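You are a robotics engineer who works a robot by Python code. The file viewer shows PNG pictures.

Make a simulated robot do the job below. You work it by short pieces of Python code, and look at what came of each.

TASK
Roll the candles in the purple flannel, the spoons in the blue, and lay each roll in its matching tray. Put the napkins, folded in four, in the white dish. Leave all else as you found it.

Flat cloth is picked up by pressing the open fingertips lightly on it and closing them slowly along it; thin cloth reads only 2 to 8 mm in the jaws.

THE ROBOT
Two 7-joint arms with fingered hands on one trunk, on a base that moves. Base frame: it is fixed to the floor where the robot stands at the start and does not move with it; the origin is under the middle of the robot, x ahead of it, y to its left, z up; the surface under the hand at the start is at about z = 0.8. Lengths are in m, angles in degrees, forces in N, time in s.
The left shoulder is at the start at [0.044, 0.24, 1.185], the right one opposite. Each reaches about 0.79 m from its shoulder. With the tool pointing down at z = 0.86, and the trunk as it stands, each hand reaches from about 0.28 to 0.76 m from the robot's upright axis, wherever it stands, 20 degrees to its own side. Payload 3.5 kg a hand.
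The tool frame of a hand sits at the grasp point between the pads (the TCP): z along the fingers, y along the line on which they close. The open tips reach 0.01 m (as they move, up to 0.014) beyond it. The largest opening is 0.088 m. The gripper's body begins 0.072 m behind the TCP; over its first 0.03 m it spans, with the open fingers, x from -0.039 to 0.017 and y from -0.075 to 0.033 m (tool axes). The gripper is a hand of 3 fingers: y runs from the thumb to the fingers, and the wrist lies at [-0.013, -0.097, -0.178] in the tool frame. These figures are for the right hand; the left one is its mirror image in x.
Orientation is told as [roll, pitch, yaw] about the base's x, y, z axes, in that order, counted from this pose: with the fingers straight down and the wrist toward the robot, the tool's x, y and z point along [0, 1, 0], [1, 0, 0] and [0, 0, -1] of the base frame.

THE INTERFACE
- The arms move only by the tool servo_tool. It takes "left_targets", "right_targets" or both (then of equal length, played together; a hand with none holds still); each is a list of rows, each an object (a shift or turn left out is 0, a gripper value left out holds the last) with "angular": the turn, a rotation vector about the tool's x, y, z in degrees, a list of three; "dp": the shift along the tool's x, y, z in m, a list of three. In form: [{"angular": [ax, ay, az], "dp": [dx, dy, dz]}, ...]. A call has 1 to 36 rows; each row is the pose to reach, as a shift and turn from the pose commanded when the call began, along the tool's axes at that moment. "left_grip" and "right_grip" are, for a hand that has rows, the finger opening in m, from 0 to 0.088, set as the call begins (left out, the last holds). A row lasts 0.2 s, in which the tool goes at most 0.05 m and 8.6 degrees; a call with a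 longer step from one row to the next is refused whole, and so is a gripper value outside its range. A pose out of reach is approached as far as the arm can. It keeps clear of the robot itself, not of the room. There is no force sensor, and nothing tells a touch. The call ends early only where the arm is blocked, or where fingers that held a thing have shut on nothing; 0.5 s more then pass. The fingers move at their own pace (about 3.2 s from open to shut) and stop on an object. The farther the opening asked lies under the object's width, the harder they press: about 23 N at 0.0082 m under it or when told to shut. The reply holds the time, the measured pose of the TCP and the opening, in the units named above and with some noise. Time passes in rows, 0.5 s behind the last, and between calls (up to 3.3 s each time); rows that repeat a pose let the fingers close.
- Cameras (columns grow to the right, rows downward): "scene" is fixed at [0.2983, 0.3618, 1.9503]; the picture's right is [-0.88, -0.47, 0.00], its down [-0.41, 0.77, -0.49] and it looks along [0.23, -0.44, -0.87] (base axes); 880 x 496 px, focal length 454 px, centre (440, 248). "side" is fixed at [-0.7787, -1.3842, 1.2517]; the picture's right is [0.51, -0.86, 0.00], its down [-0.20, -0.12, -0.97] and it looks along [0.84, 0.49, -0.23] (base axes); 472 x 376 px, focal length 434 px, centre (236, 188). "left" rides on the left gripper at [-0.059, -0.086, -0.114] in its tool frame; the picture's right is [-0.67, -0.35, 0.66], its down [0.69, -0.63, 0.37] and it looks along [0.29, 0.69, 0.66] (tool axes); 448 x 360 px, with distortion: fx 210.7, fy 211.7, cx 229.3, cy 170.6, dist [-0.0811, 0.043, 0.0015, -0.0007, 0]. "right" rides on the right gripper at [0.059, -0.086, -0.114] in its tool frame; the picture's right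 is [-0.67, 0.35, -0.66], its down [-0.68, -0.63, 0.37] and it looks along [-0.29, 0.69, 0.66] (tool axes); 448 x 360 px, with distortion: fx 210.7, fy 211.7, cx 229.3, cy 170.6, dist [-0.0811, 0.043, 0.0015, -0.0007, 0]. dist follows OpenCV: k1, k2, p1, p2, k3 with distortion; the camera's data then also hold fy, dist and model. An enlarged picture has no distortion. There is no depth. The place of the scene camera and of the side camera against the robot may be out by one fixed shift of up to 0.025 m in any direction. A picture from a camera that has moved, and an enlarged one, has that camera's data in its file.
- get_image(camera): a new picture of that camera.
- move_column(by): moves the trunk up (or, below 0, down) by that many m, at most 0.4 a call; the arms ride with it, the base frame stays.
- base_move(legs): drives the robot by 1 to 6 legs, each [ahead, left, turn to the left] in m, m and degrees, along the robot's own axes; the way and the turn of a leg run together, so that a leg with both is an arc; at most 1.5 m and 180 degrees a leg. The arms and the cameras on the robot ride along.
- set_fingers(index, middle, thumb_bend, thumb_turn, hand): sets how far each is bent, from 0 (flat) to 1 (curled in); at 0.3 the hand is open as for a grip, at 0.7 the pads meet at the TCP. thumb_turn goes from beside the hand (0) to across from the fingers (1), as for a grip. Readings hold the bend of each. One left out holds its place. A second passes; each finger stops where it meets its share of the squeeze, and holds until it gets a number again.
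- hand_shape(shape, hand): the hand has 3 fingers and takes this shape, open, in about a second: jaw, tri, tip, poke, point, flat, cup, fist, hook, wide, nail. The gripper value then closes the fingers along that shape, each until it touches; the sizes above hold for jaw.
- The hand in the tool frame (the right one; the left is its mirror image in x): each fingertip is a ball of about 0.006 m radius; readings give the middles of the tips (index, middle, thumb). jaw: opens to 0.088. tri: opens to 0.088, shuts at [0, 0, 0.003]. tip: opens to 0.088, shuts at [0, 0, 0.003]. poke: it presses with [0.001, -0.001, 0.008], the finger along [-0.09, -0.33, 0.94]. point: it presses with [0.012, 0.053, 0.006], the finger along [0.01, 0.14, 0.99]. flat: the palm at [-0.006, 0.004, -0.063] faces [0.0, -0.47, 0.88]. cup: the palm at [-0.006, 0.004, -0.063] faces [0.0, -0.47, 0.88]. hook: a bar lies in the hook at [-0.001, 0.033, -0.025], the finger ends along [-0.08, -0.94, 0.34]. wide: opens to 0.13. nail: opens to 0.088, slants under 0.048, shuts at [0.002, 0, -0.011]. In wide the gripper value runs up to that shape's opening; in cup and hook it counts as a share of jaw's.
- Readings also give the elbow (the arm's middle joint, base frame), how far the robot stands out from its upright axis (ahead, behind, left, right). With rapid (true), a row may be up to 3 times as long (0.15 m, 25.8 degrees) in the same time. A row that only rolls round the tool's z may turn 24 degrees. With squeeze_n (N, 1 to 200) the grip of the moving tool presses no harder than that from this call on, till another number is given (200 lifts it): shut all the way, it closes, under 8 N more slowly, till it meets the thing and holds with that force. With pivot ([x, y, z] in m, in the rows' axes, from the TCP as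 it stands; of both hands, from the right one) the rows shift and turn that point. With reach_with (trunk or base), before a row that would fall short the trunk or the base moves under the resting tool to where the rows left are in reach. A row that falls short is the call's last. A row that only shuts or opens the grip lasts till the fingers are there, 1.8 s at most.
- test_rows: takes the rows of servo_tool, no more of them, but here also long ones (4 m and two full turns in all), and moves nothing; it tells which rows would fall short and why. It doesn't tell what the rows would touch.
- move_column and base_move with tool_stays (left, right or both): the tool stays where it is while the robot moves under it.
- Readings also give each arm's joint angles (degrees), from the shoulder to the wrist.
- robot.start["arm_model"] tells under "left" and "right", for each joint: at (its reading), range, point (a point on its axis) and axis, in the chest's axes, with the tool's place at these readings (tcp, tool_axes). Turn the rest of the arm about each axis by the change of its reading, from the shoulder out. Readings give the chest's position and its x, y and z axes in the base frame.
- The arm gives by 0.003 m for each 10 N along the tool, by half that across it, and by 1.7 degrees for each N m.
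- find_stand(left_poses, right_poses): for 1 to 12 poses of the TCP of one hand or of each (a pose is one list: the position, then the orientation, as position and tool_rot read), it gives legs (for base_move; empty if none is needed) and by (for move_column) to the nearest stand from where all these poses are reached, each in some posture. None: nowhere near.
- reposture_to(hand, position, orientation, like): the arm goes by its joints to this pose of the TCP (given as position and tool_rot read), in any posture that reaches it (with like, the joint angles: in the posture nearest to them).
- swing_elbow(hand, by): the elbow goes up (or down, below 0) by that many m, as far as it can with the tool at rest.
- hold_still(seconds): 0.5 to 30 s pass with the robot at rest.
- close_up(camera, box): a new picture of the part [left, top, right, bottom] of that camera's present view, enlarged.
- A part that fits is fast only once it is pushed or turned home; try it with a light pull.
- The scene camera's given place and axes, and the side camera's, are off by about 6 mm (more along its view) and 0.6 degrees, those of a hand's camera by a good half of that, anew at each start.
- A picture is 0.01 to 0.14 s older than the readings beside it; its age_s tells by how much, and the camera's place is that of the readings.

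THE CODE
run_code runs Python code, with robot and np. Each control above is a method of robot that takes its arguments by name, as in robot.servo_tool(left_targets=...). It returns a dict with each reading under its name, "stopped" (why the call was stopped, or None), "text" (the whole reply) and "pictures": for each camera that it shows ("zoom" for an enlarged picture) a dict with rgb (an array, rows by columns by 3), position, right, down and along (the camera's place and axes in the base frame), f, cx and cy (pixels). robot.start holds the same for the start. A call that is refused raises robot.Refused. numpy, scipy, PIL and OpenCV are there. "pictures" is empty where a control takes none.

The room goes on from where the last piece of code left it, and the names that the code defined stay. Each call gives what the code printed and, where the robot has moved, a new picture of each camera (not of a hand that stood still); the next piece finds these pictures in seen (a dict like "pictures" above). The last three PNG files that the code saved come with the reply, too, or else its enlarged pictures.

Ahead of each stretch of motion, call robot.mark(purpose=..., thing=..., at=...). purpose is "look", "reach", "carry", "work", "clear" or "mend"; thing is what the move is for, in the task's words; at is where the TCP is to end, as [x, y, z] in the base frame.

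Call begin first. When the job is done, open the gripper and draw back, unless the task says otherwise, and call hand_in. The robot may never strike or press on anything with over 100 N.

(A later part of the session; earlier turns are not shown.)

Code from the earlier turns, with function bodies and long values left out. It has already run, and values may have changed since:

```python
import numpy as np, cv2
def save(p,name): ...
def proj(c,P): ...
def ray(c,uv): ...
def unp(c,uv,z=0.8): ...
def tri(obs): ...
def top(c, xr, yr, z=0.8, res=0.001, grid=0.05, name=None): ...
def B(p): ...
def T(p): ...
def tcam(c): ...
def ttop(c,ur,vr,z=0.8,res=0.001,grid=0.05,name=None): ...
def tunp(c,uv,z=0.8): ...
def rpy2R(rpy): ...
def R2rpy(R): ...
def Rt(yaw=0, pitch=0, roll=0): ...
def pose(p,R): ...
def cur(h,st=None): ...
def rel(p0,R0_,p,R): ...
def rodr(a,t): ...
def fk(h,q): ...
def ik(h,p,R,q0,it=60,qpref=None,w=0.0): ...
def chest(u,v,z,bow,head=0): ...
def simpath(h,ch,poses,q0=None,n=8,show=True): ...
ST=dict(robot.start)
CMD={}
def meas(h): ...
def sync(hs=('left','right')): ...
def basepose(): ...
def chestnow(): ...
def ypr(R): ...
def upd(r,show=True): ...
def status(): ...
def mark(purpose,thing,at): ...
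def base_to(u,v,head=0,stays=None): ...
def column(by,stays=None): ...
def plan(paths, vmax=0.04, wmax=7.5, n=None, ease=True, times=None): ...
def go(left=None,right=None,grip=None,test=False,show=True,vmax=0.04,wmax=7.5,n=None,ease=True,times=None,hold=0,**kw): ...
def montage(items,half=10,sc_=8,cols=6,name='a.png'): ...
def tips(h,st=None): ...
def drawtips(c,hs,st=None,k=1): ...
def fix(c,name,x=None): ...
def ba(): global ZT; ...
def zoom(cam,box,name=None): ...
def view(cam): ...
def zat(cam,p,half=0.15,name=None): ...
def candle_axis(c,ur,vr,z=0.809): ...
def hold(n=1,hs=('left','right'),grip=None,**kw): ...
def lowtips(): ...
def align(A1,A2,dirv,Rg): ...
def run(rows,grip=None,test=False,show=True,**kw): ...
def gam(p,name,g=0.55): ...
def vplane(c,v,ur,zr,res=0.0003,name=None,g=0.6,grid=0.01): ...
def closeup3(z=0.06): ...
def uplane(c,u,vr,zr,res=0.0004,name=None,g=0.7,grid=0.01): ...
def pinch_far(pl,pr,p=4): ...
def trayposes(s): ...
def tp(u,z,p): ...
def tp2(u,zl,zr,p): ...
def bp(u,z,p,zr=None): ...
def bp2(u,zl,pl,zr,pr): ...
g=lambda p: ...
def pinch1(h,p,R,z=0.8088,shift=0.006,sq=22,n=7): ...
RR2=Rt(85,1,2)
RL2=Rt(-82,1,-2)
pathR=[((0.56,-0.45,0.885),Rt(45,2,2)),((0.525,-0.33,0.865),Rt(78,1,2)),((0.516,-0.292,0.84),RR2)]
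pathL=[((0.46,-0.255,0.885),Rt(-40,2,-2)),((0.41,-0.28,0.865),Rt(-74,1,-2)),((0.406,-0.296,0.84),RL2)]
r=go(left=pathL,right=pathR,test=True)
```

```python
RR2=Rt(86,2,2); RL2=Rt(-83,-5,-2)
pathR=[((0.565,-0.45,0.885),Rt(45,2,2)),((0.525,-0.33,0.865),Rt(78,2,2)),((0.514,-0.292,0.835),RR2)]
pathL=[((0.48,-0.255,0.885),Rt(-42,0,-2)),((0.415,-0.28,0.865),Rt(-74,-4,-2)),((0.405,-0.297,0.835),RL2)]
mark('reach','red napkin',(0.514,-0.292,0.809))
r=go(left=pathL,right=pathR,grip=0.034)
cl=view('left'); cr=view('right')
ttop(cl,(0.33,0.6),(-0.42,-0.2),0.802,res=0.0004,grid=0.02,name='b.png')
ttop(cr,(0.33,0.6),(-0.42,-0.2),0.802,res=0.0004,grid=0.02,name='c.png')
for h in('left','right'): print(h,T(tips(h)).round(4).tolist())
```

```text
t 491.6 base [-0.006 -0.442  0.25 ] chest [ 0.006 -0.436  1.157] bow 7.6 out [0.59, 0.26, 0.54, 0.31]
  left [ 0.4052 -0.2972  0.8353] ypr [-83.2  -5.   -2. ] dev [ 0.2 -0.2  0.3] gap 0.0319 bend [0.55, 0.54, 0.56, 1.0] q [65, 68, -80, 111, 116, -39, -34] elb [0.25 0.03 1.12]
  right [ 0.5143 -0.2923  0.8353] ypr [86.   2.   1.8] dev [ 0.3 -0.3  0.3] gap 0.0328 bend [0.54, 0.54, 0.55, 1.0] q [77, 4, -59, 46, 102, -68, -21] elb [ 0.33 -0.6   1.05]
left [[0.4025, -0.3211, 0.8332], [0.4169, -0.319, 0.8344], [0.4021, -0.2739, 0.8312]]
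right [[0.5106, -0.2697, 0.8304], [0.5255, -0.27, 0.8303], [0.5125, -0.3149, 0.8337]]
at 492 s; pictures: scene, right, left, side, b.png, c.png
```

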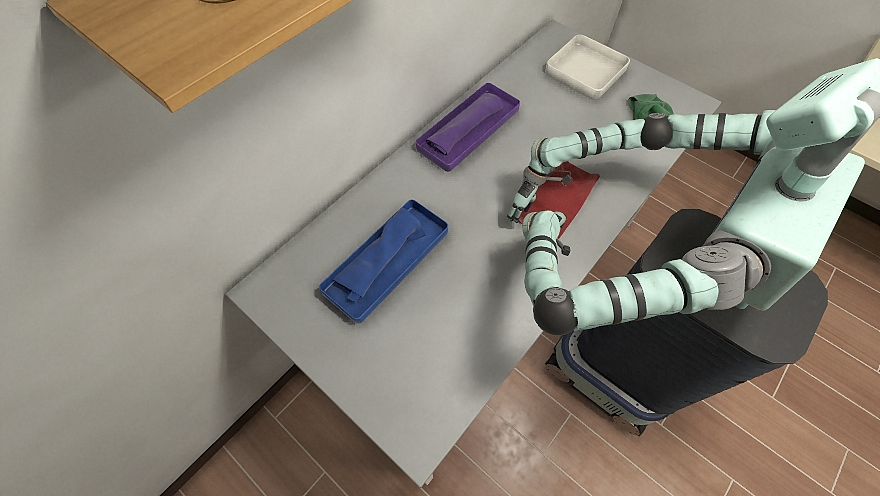

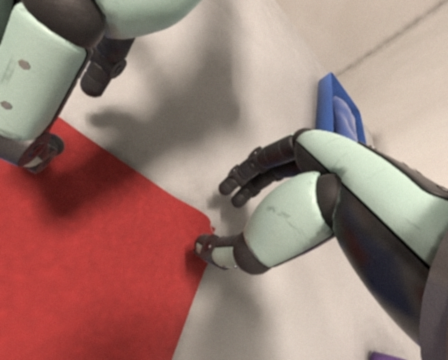

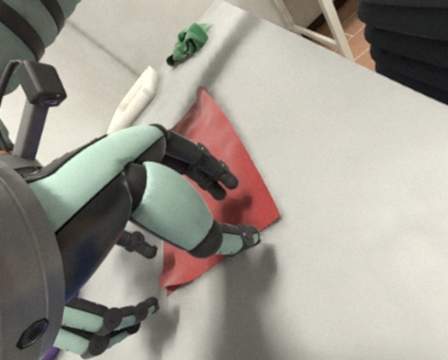

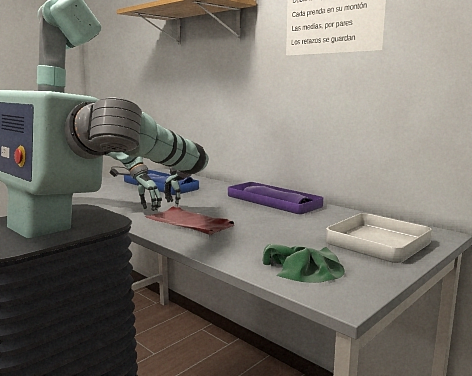

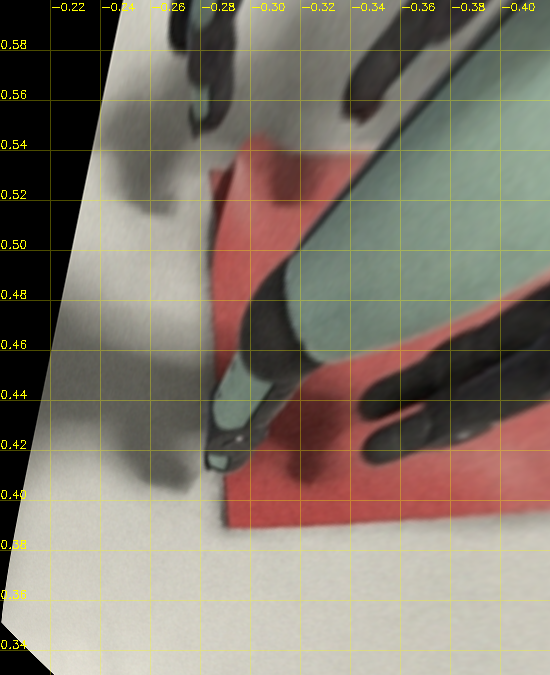

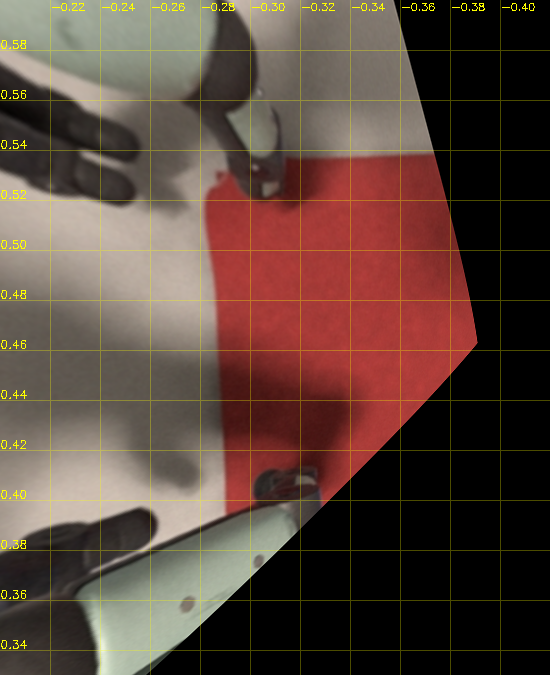

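```python
def pinch2(spec,sq=22,n=7):
    # spec: hand -> (p,R,z,shift)
    a={};b={}
    for h,(p,R,z,shift) in spec.items():
        y=R[:,1].copy(); y[2]=0; y/=np.linalg.norm(y)
        a[h]=[((p[0],p[1],z),R)]; b[h]=[((p[0]-shift*y[0],p[1]-shift*y[1],z-0.0005),R)]
    go(**a,vmax=0.014,show=False)
    for h in spec: print(h,'down',T(tips(h)).round(4).tolist(),((meas(h)[0]-CMD[h][0])*1000).round(1))
    go(**b,n=n,ease=False,grip=0.0,squeeze_n=sq,show=False)
    for h in spec: print(h,'shut',T(tips(h)).round(4).tolist(),((meas(h)[0]-CMD[h][0])*1000).round(1),ST[h+'_finger_gap'])
pinch2({'right':((0.511,-0.292),RR2,0.8088,0.006),'left':((0.406,-0.297),RL2,0.8086,-0.006)})
z1=zoom('right',[130,130,310,280],'a.png')
z3=zoom('left',[120,150,320,320],'b.png')
z2=zoom('side',[120,170,240,250],'c.png')
```

```text
right down [[0.5073, -0.2684, 0.8065], [0.5217, -0.2703, 0.8062], [0.509, -0.3143, 0.8086]] [-0.1  0.3  1.5]
left down [[0.4031, -0.321, 0.8094], [0.4175, -0.3189, 0.8106], [0.4027, -0.2739, 0.8076]] [-0.2 -0.2  3. ]
right shut [[0.5056, -0.2967, 0.8081], [0.5207, -0.2945, 0.8059], [0.5108, -0.3026, 0.8081]] [-0.4  0.1  2.4] 0.0
left shut [[0.4017, -0.3026, 0.8093], [0.4159, -0.2991, 0.8071], [0.4079, -0.304, 0.8082]] [0.3 0.4 2.7] 0.0
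at 496 s; pictures: scene, right, left, side, a.png, b.png, c.png
```

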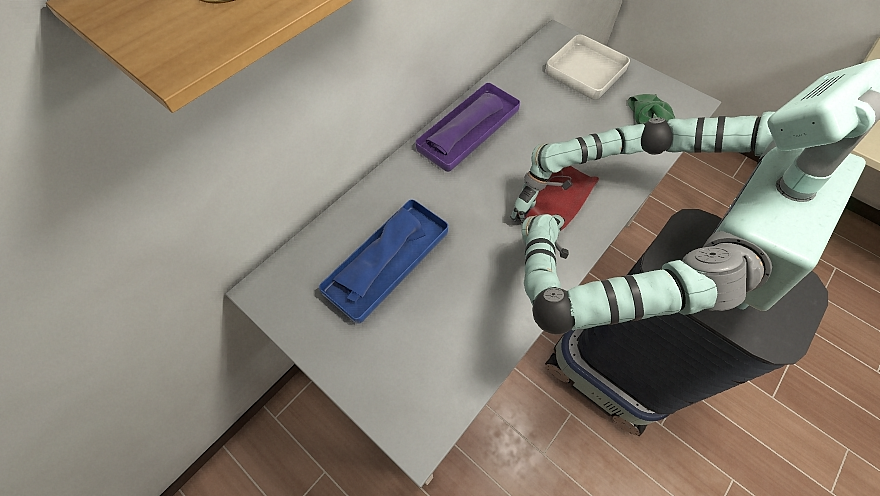

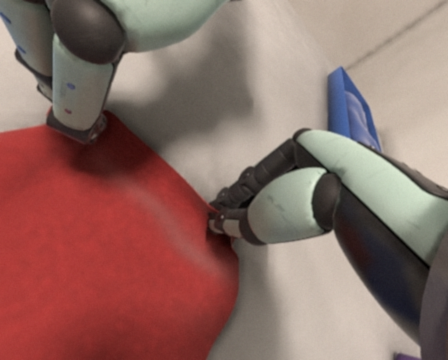

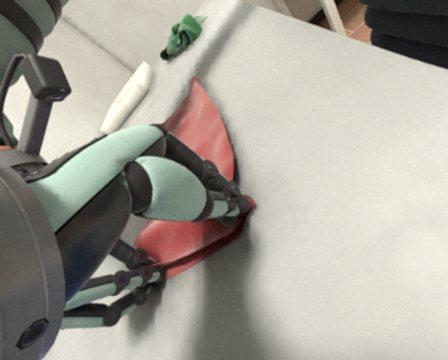

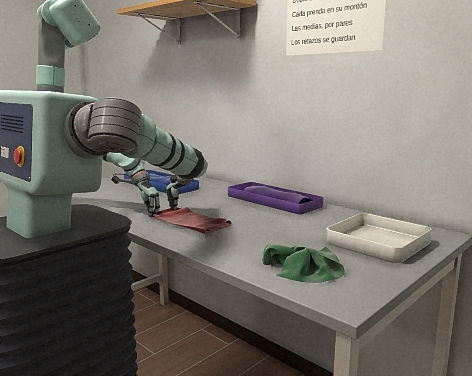

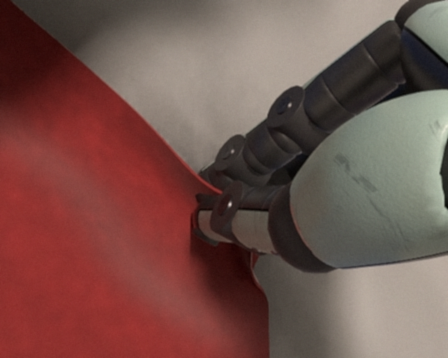

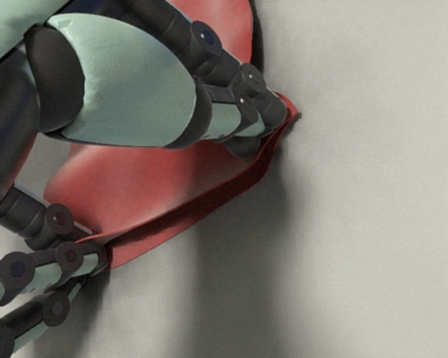

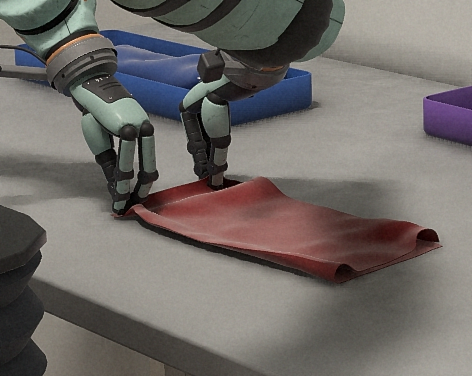

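```python
mark('work','red napkin',(0.525,-0.565,0.82))
pr=CMD['right'][0].copy(); pl=CMD['left'][0].copy(); print(pr,pl)
r=go(right=[((pr[0],pr[1]-0.006,0.835),RR2)],left=[((pl[0],pl[1]-0.006,0.835),RL2)],vmax=0.014)
z1=zoom('right',[130,130,310,280],'a.png')
z3=zoom('left',[120,150,320,320],'b.png')
z2=zoom('side',[120,170,240,250],'c.png')
```

```text
[ 0.51058146 -0.29798538  0.8083    ] [ 0.40673122 -0.30295528  0.8081    ]
t 497.6 base [-0.006 -0.442  0.25 ] chest [ 0.006 -0.436  1.157] bow 7.7 out [0.58, 0.26, 0.53, 0.3]
  left [ 0.407  -0.3085  0.8355] ypr [-83.2  -5.   -2. ] dev [0.3 0.4 0.5] gap 0.0 bend [0.69, 0.72, 0.7, 1.0] q [66, 66, -80, 111, 113, -38, -31] elb [0.26 0.02 1.12]
  right [ 0.5108 -0.3039  0.8354] ypr [86.   2.   1.8] dev [0.2 0.1 0.4] gap 0.0 bend [0.71, 0.7, 0.7, 1.0] q [75, 7, -59, 52, 101, -69, -18] elb [ 0.33 -0.62  1.05]
at 498 s; pictures: scene, right, left, side, a.png, b.png, c.png
```

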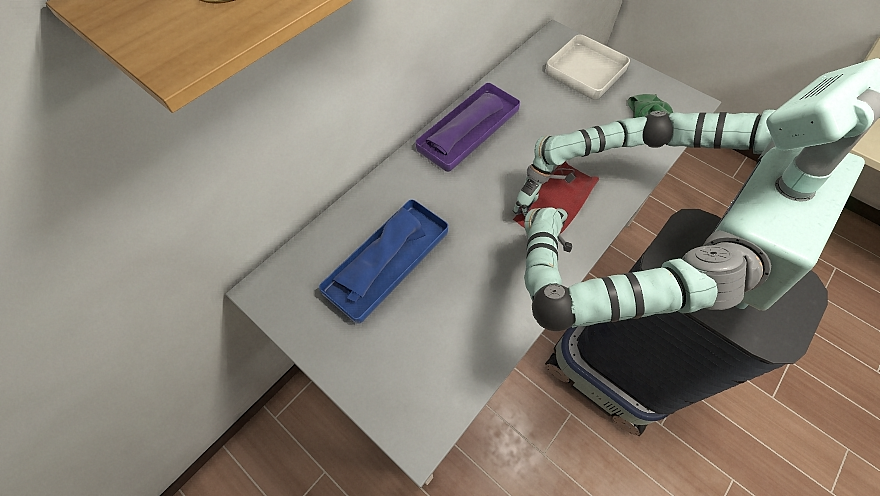

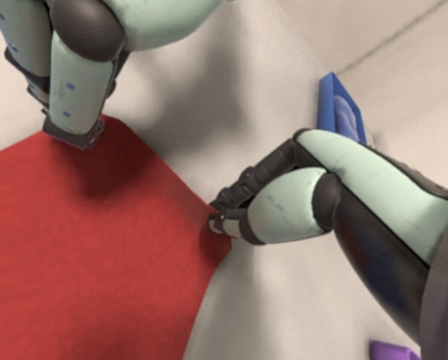

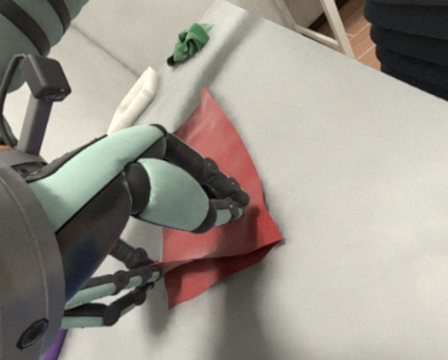

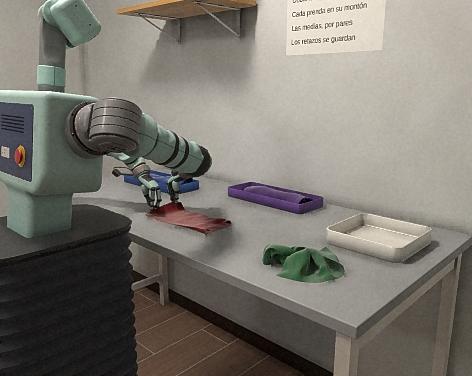

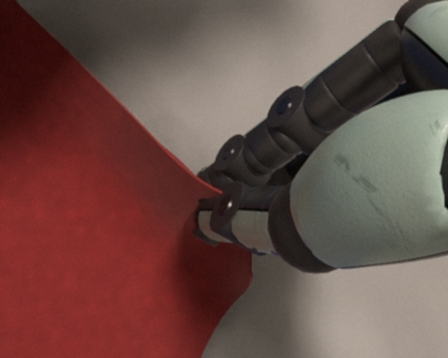

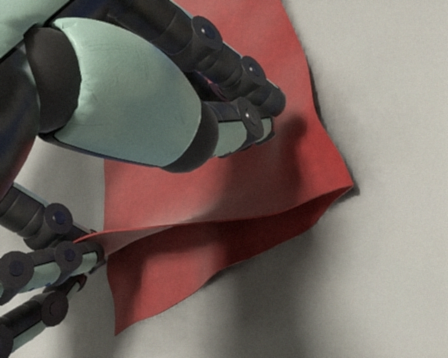

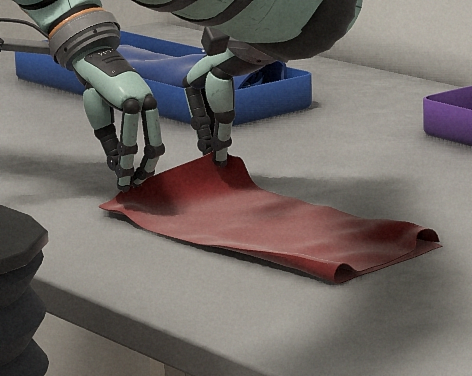

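```python
cl=view('left'); cr=view('right'); cs=view('scene')
z=zoom('left',[120,150,320,330],'a.png')
ttop(z,(0.36,0.58),(-0.40,-0.24),0.801,res=0.0003,grid=0.02,name='b.png')
zs=zat('scene',(0.47,-0.43,0.80),0.22)
ttop(zs,(0.33,0.6),(-0.64,-0.22),0.801,res=0.0005,grid=0.02,name='c.png')
for h in('left','right'): print(h,T(tips(h)).round(4).tolist())
```

```text
left [[0.4019, -0.3121, 0.832], [0.4159, -0.3091, 0.8316], [0.4072, -0.3081, 0.8332]]
right [[0.5062, -0.3027, 0.8328], [0.5213, -0.3006, 0.8306], [0.5114, -0.3087, 0.8328]]
at 498 s; pictures: a.png, b.png, c.png
```

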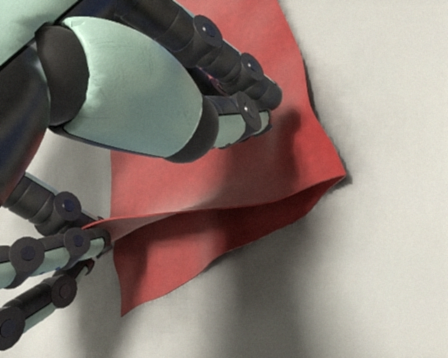

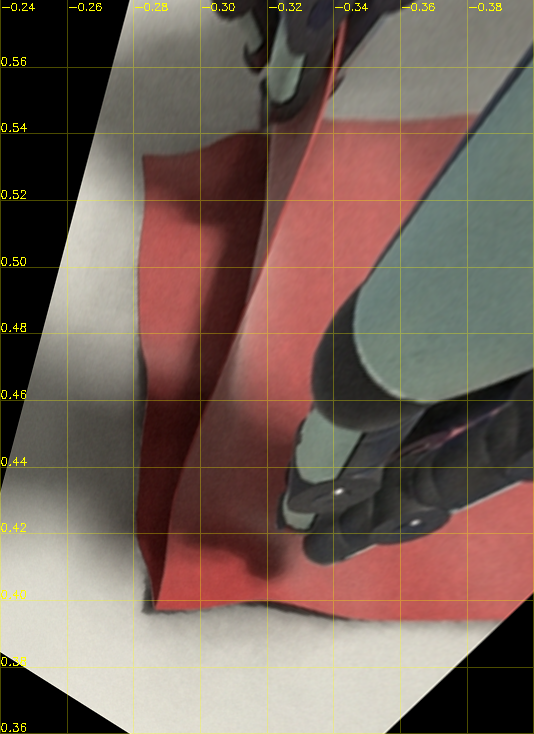

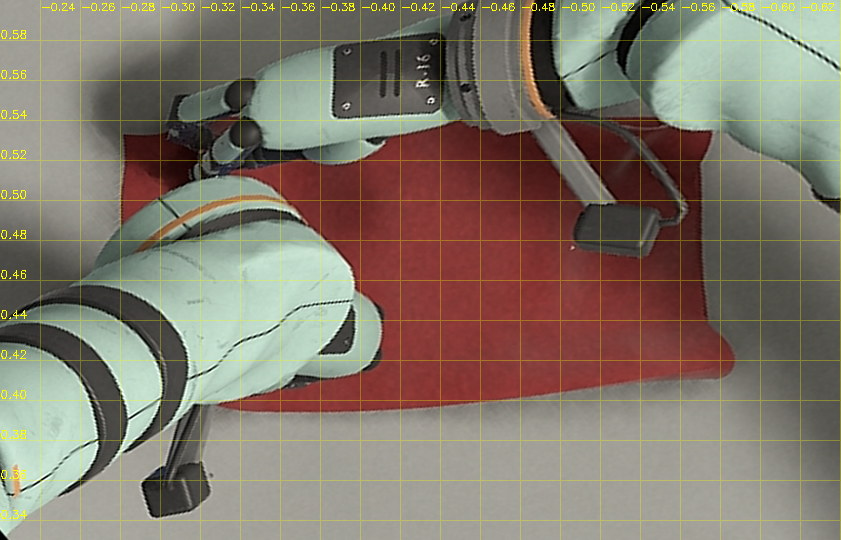

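```python
mark('mend','red napkin',(0.512,-0.302,0.809))
RR2=Rt(88,-2,2); RL2=Rt(-85,-2,-2)
r=go(right=[((0.512,-0.303,0.817),RR2)],left=[((0.413,-0.302,0.826),RL2)],vmax=0.012,show=False)
r=go(right=[((0.512,-0.303,0.821),RR2)],left=[((0.413,-0.302,0.821),RL2)],n=2,grip=0.036)
for h in('left','right'): print(h,T(tips(h)).round(4).tolist())
z1=zoom('right',[130,130,310,280],'a.png')
z3=zoom('left',[120,150,320,320],'b.png')
z2=zoom('side',[120,170,240,250],'c.png')
```

```text
t 500.2 base [-0.006 -0.442  0.25 ] chest [ 0.006 -0.436  1.157] bow 7.6 out [0.59, 0.26, 0.53, 0.31]
  left [ 0.4127 -0.3022  0.8212] ypr [-85.   -2.3  -2.1] dev [-0.3 -0.2  0.2] gap 0.0357 bend [0.52, 0.53, 0.56, 1.0] q [66, 64, -81, 108, 114, -42, -32] elb [0.27 0.02 1.11]
  right [ 0.5123 -0.3034  0.8206] ypr [88.  -1.9  1.7] dev [ 0.3 -0.4 -0.4] gap 0.0336 bend [0.54, 0.54, 0.55, 1.0] q [72, 6, -56, 49, 102, -67, -27] elb [ 0.33 -0.62  1.03]
left [[0.409, -0.3278, 0.8181], [0.425, -0.3266, 0.8177], [0.412, -0.2763, 0.8177]]
right [[0.508, -0.2786, 0.8181], [0.5222, -0.2795, 0.8177], [0.511, -0.3285, 0.8176]]
at 500 s; pictures: scene, right, left, side, a.png, b.png, c.png
```

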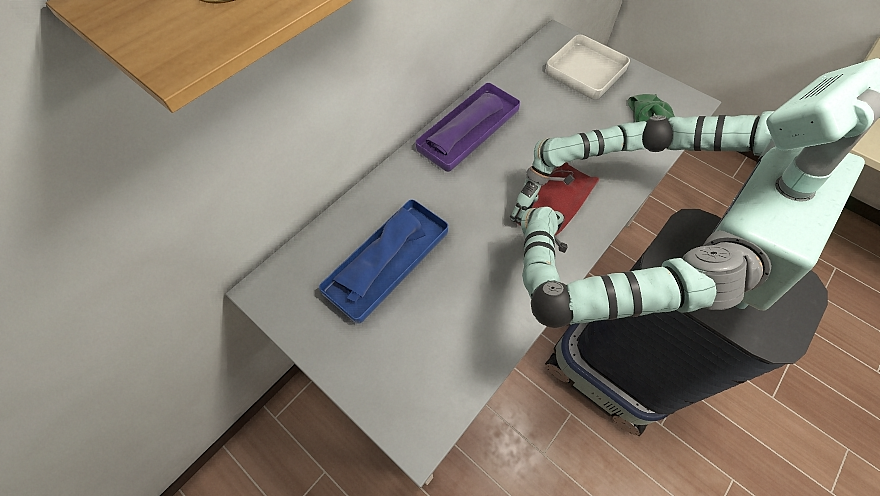

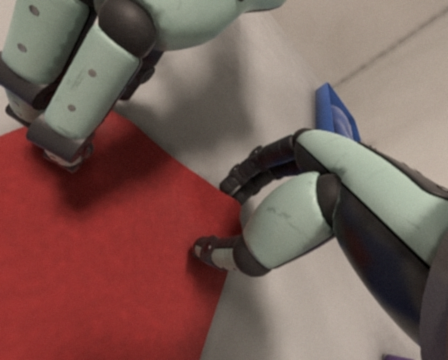

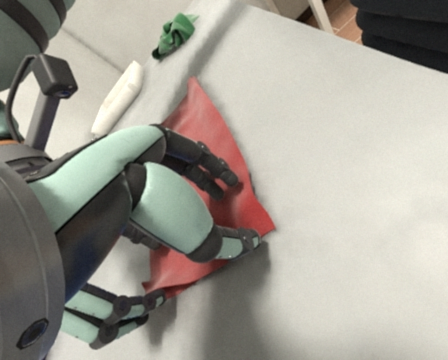

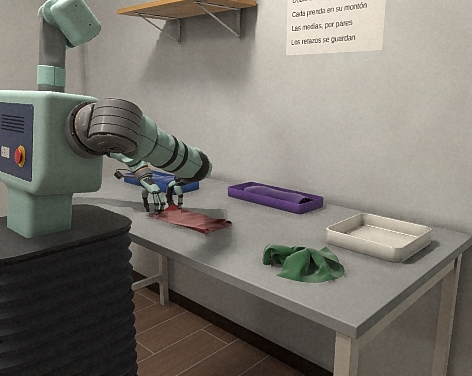

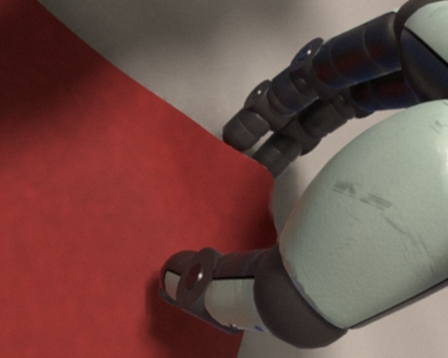

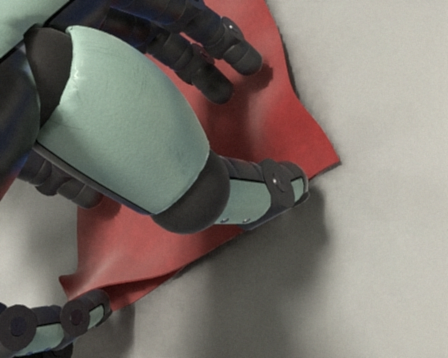

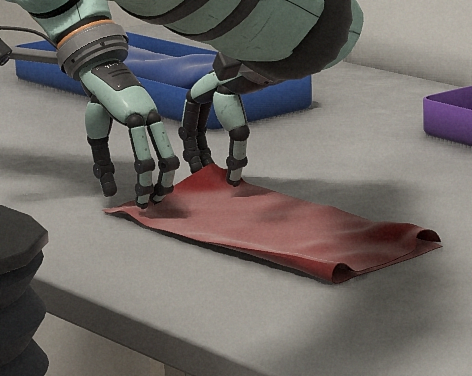

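```python
def pinch2(spec,sq=22,n=7,g=None):
    a={};b={}
    for h,(p,R,z,shift) in spec.items():
        y=R[:,1].copy(); y[2]=0; y/=np.linalg.norm(y)
        a[h]=[((p[0],p[1],z),R)]; b[h]=[((p[0]-shift*y[0],p[1]-shift*y[1],z-0.0003),R)]
    go(**a,vmax=0.007 if g else 0.014,show=False,grip=g)
    for h in spec: print(h,'down',T(tips(h)).round(4).tolist(),((meas(h)[0]-CMD[h][0])*1000).round(1))
    go(**b,n=n,ease=False,grip=0.0,squeeze_n=sq,show=False)
    for h in spec: print(h,'shut',T(tips(h)).round(4).tolist(),((meas(h)[0]-CMD[h][0])*1000).round(1),ST[h+'_finger_gap'])
pinch2({'right':((0.513,-0.305),RR2,0.8078,0.006),'left':((0.413,-0.305),RL2,0.8080,-0.004)},g=0.029)
z1=zoom('right',[130,130,310,280],'a.png')
z3=zoom('left',[120,150,320,320],'b.png')
z2=zoom('side',[120,170,240,250],'c.png')
```

```text
right down [[0.5083, -0.2843, 0.8072], [0.5226, -0.2839, 0.8061], [0.512, -0.322, 0.808]] [-0.6  0.3  2.7]
left down [[0.4094, -0.3262, 0.8087], [0.424, -0.3248, 0.8077], [0.4115, -0.2861, 0.8081]] [-0.4 -0.2  2.8]
right shut [[0.5071, -0.3102, 0.8078], [0.5184, -0.3055, 0.8065], [0.5107, -0.318, 0.8074]] [-0.8  1.1  3.4] 0.0
left shut [[0.4087, -0.3035, 0.8091], [0.4225, -0.3066, 0.8081], [0.4151, -0.3051, 0.8096]] [ 0.3 -0.2  2.3] 0.0
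at 504 s; pictures: scene, right, left, side, a.png, b.png, c.png
```

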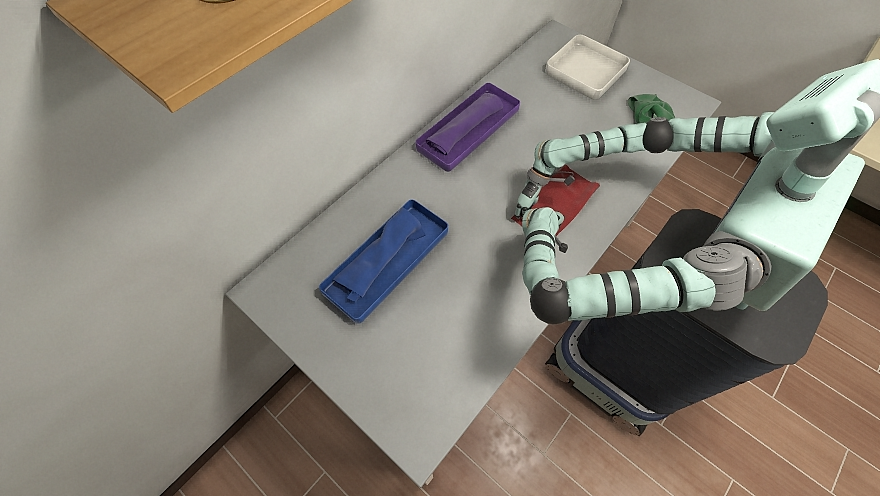

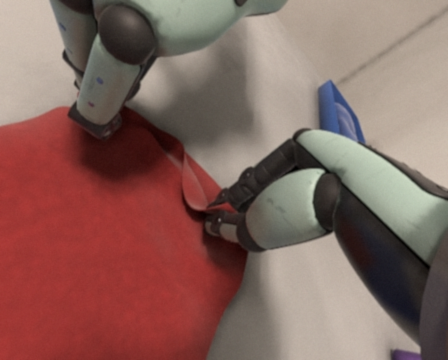

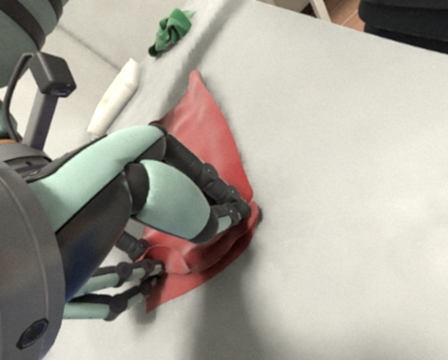

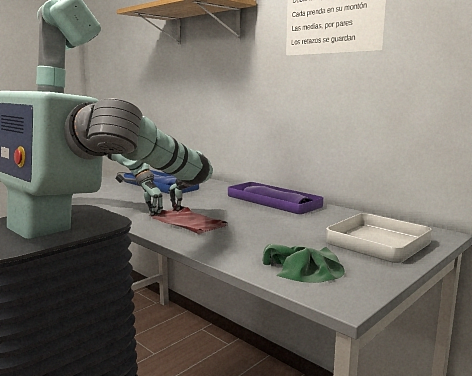

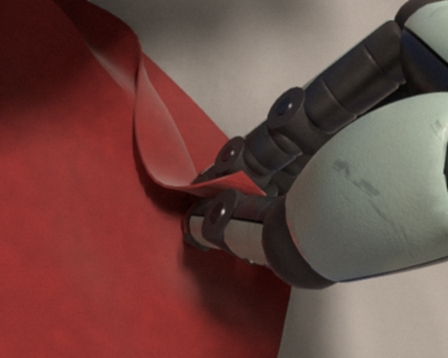

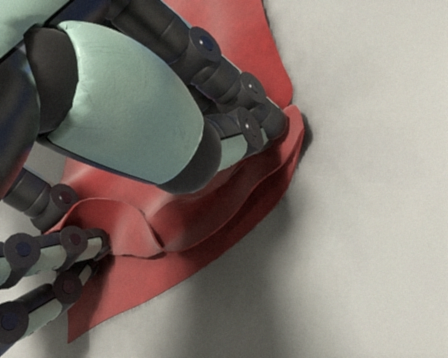

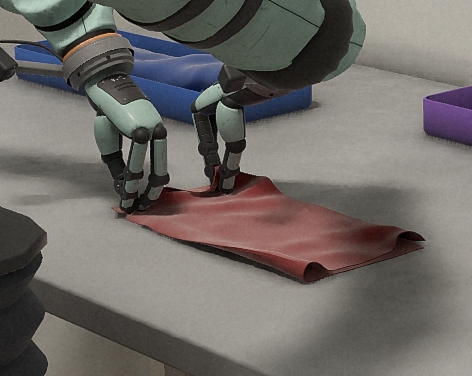

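```python
z=zoom('left',[120,150,320,330],'a.png')
ttop(z,(0.36,0.58),(-0.40,-0.24),0.801,res=0.0003,grid=0.02,name='b.png')
zs=zat('scene',(0.47,-0.43,0.80),0.22)
ttop(zs,(0.33,0.6),(-0.64,-0.22),0.801,res=0.0005,grid=0.02,name='c.png')
z=zoom('left',[200,170,290,260],'a.png')
```

```text
at 504 s; pictures: b.png, c.png, a.png
```

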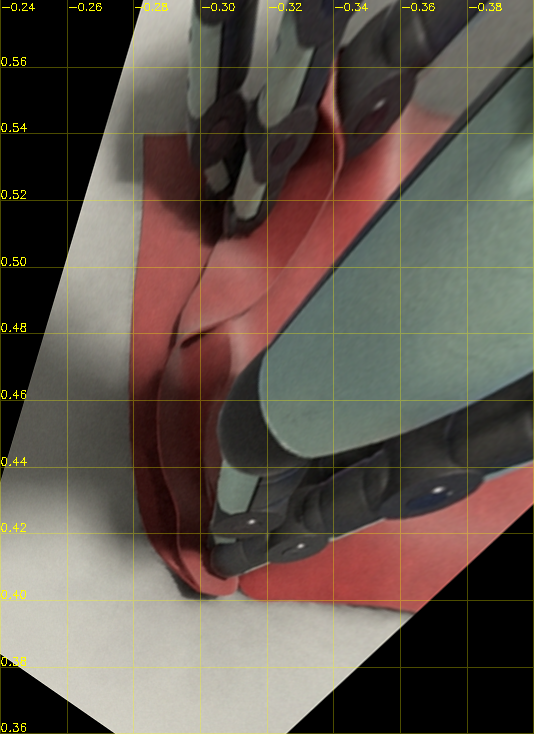

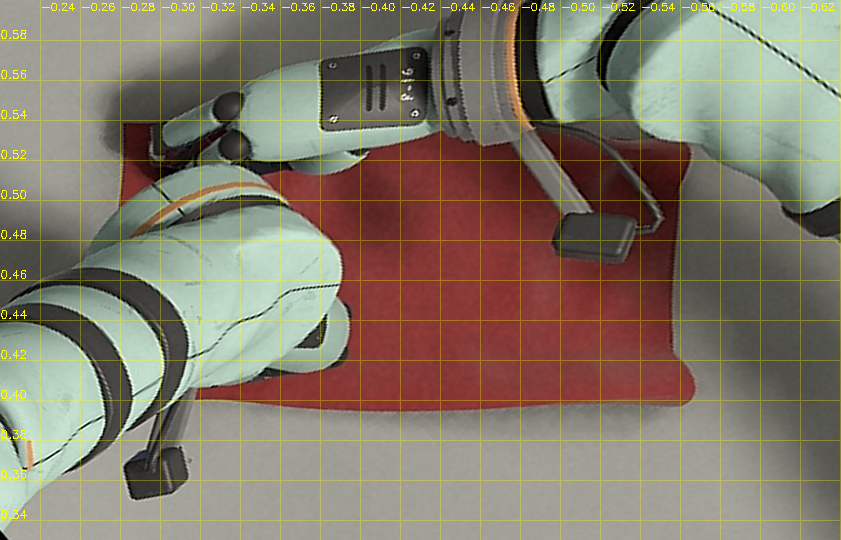

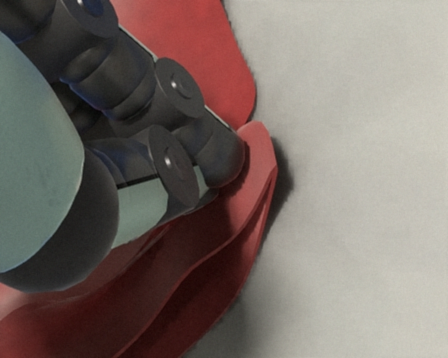

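```python
mark('work','red napkin',(0.515,-0.535,0.825))
pr=CMD['right'][0].copy(); pl=CMD['left'][0].copy(); print(pr,pl)
r=go(right=[((0.513,-0.322,0.835),RR2),((0.513,-0.345,0.862),Rt(88,-4,2))],left=[((0.413,-0.321,0.835),RL2),((0.413,-0.345,0.862),RL2)],vmax=0.02)
z1=zoom('right',[60,60,340,300],'a.png')
z3=zoom('left',[100,100,360,360],'b.png')
z2=zoom('side',[120,170,240,250],'c.png')
```

```text
[ 0.5127906  -0.31099634  0.8075    ] [ 0.41334862 -0.30898478  0.8077    ]
t 505.8 base [-0.006 -0.442  0.25 ] chest [ 0.006 -0.437  1.156] bow 7.7 out [0.59, 0.26, 0.5, 0.31]
  left [ 0.4129 -0.3452  0.8627] ypr [-84.9  -2.1  -1.9] dev [-0.1 -0.2  0.7] gap 0.0 bend [0.71, 0.71, 0.68, 1.0] q [75, 62, -83, 111, 110, -42, -19] elb [ 0.29 -0.    1.14]
  right [ 0.5125 -0.3453  0.8623] ypr [87.9 -3.6  2.1] dev [-0.5 -0.3  0.3] gap 0.0 bend [0.71, 0.7, 0.7, 1.0] q [71, 17, -56, 65, 106, -70, -20] elb [ 0.34 -0.67  1.04]
at 506 s; pictures: scene, right, left, side, a.png, b.png, c.png
```

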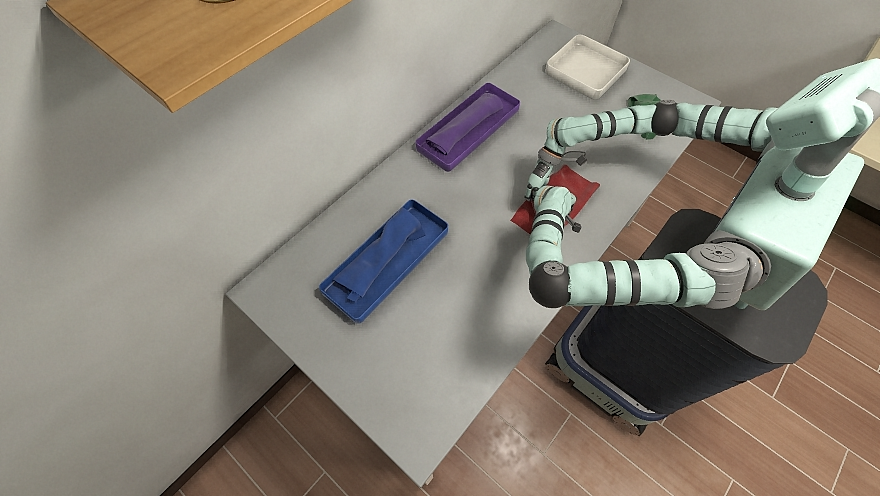

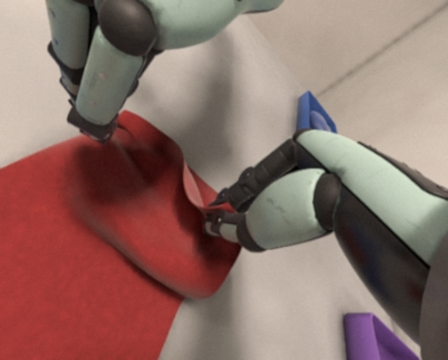

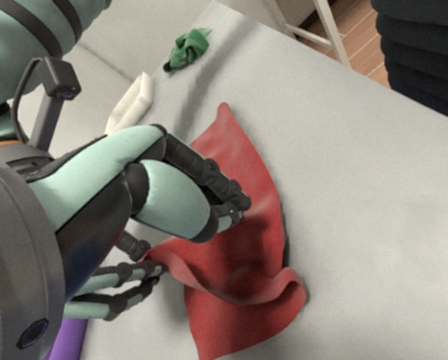

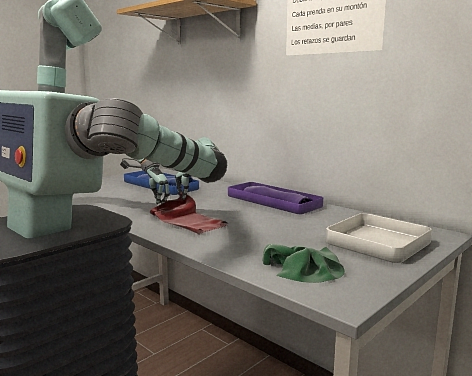

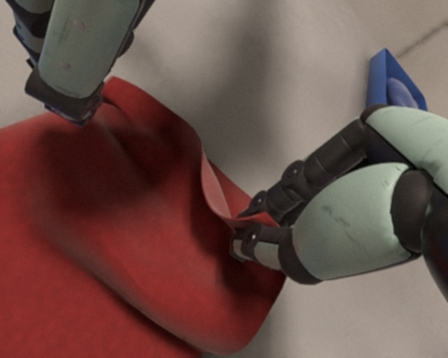

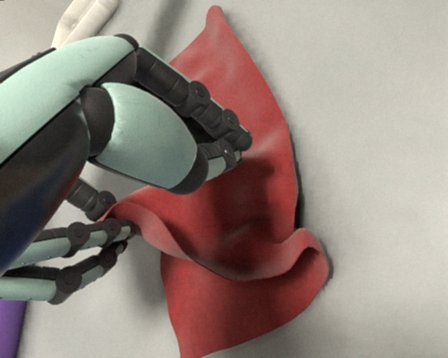

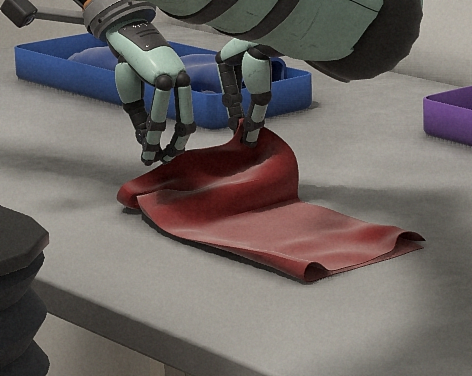

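```python
za=zoom('left',[200,220,330,350],'a.png')
zb=zoom('side',[140,185,210,240],'b.png')
zc=zoom('right',[60,80,220,220],'c.png')
for z in (za,zb,zc): print(z['rgb'].shape)
```

```text
(358, 448, 3)
(376, 472, 3)
(358, 448, 3)
at 506 s; pictures: a.png, b.png, c.png
```

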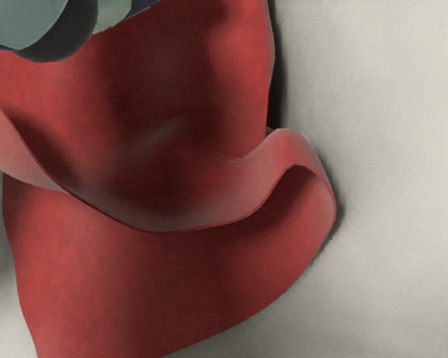

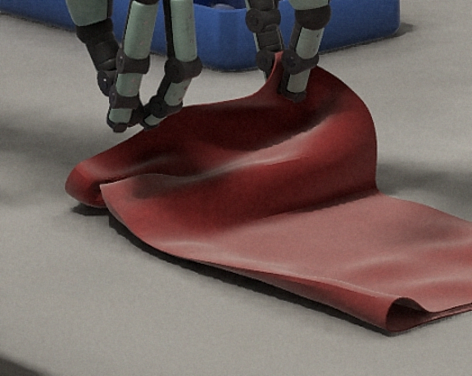

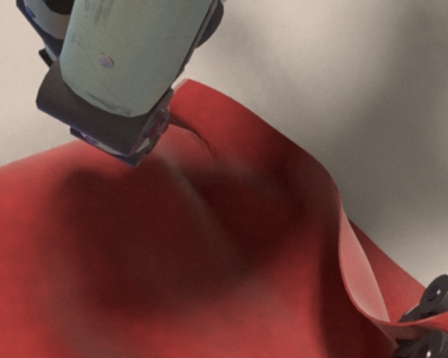

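```python
def t3(L):
    r=tri(L); 
    return r
for nm,L in {'kink':[(za,(268,130)),(zb,(101,185))],'looptop':[(za,(300,165)),(zc,(187,80))],'looptop2':[(za,(300,165)),(zb,(76,168))],'loopout':[(za,(336,213)),(zb,(66,188))],'e1':[(za,(160,232)),(zc,(320,163))],'e2':[(za,(250,212)),(zc,(235,103))],'e3':[(za,(65,192)),(zc,(341,205))]}.items():
    r=tri(L); print(nm,T(r[0]).round(4) if isinstance(r,tuple) else T(r).round(4), r[1] if isinstance(r,tuple) else '')
```

```text
kink [ 0.4191 -0.3085  0.8165] [np.float64(0.00028308502993255576), np.float64(0.00028308502993275547)]
looptop [ 0.4103 -0.2957  0.8243] [np.float64(0.001066490781081047), np.float64(0.001066490781081164)]
looptop2 [ 0.4123 -0.2958  0.8242] [np.float64(0.0010085131266536122), np.float64(0.0010085131266535277)]
loopout [ 0.4134 -0.2853  0.8113] [np.float64(0.0003730202437631387), np.float64(0.0003730202437632196)]
e1 [ 0.4565 -0.2943  0.8314] [np.float64(0.0031977755596308563), np.float64(0.0031977755596308693)]
e2 [ 0.4261 -0.2914  0.8272] [np.float64(0.0016445453149165437), np.float64(0.0016445453149166055)]
e3 [ 0.4722 -0.3124  0.8441] [np.float64(4.38476149427301e-05), np.float64(4.384761494283121e-05)]
at 506 s; pictures: none, as the robot has not moved
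```

```python
mark('mend','red napkin',(0.428,-0.299,0.817))
RL3=Rt(-87,-28,-2)
path=[((0.422,-0.30,0.862),Rt(-86,-16,-2)),((0.428,-0.279,0.843),RL3),((0.428,-0.284,0.8255),RL3)]
simpath('left',chestnow(),path,ST['left_joint angles'])
r=go(left=path,test=True,vmax=0.02); print(r['text'][:300])
if 'every row' in r['text']:
    r=go(left=path,grip={'left':0.032},vmax=0.02)
    print(T(tips('left')).round(4).tolist())
    za=zoom('left',[170,150,330,300],'a.png')
    zb=zoom('side',[135,180,210,240],'b.png')
    zc=zoom('right',[60,60,260,240],'c.png')
```

```text
left [ 0.422 -0.3    0.862] q [ 57.  68. -68. 105. 136. -44. -54.] err 0.000 0.0 worst 0.000 elbow [0.24 0.04 1.1 ] wrist [ 0.43 -0.16  1.01]
left [ 0.428 -0.279  0.843] q [ 43.  64. -56.  95. 154. -55. -74.] err 0.000 0.0 worst 0.000 elbow [0.21 0.04 1.05] wrist [ 0.44 -0.11  0.95]
left [ 0.428 -0.284  0.826] q [ 43.  61. -57.  93. 154. -54. -76.] err 0.000 0.0 worst 0.000 elbow [0.21 0.03 1.04] wrist [ 0.44 -0.11  0.94]
TEST 6 rows: ['every row is in reach']
every row is in reach
left fingertips at the last pose, as now bent (base frame): [[0.347, -0.371, 0.824], [0.363, -0.377, 0.824], [0.356, -0.369, 0.824]]
t 507.4 base [-0.006 -0.442  0.25 ] chest [ 0.006 -0.436  1.157] bow 7.6 out [0.59, 0.26, 0.54, 0.31]
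  left [ 0.4281 -0.2847  0.8256] ypr [-87.1 -28.2  -1.9] dev [ 0.1 -0.7  0.1] gap 0.0307 bend [0.55, 0.55, 0.56, 1.0] q [39, 59, -51, 93, 149, -57, -71] elb [0.2  0.03 1.02]
  right [ 0.5129 -0.3457  0.8621] ypr [88.  -3.9  1.8] dev [-0.1 -0.7  0.1] gap 0.0 bend [0.71, 0.7, 0.7, 1.0] q [71, 17, -56, 65, 106, -70, -20] elb [ 0.34 -0.68  1.04]
[[0.4236, -0.3058, 0.8327], [0.4377, -0.3062, 0.8318], [0.4275, -0.2665, 0.8111]]
at 507 s; pictures: scene, left, side, a.png, b.png, c.png
```

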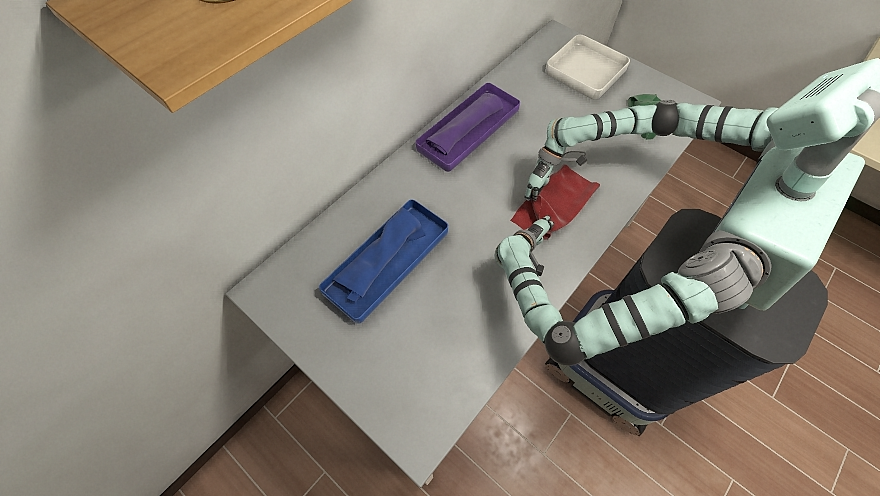

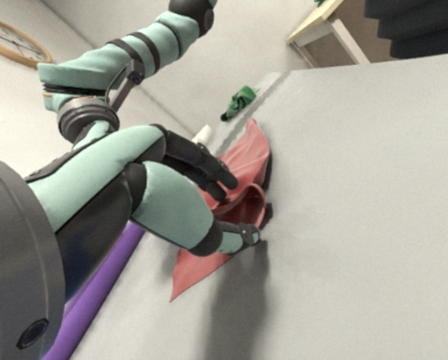

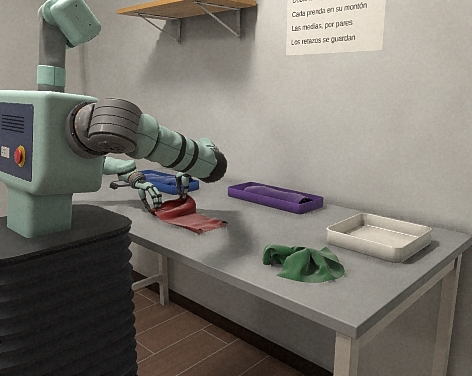

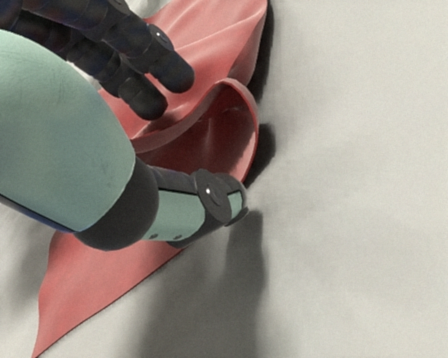

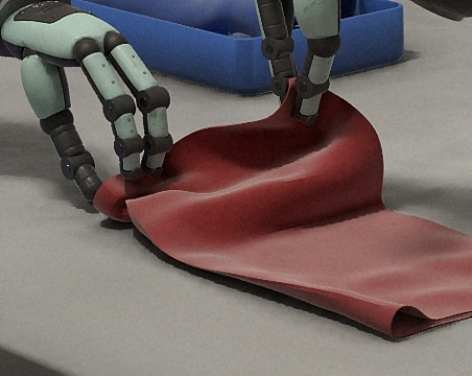

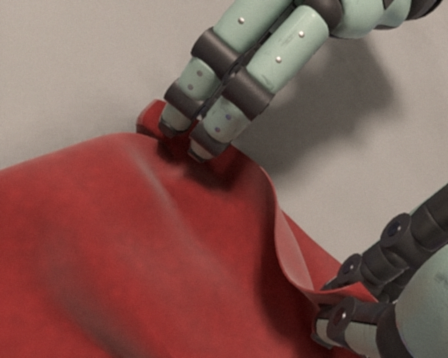

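```python
r=go(left=[((0.428,-0.300,0.8255),RL3)],n=2,show=False)
r=go(left=[((0.428,-0.303,0.8185),RL3)],n=6,ease=False,grip={'left':0.0},squeeze_n=22)
print(T(tips('left')).round(4).tolist())
za=zoom('left',[170,150,330,300],'a.png')
zb=zoom('side',[135,180,210,240],'b.png')
zc=zoom('right',[60,60,260,240],'c.png')
```

```text
t 509.9 base [-0.006 -0.442  0.25 ] chest [ 0.006 -0.436  1.156] bow 7.7 out [0.59, 0.26, 0.53, 0.31]
  left [ 0.4284 -0.3029  0.8191] ypr [-87.1 -28.1  -1.9] dev [0.4 0.1 0.6] gap 0.0 bend [0.69, 0.71, 0.7, 1.0] q [38, 56, -49, 93, 144, -56, -68] elb [0.2  0.02 1.01]
  right [ 0.5128 -0.3455  0.862 ] ypr [88.  -3.9  1.8] dev [-0.2 -0.5  0. ] gap 0.0 bend [0.71, 0.7, 0.7, 1.0] q [71, 17, -56, 65, 106, -70, -20] elb [ 0.34 -0.68  1.04]
[[0.4227, -0.307, 0.8182], [0.439, -0.3055, 0.8154], [0.4284, -0.2983, 0.8121]]
at 510 s; pictures: scene, left, side, a.png, b.png, c.png
```

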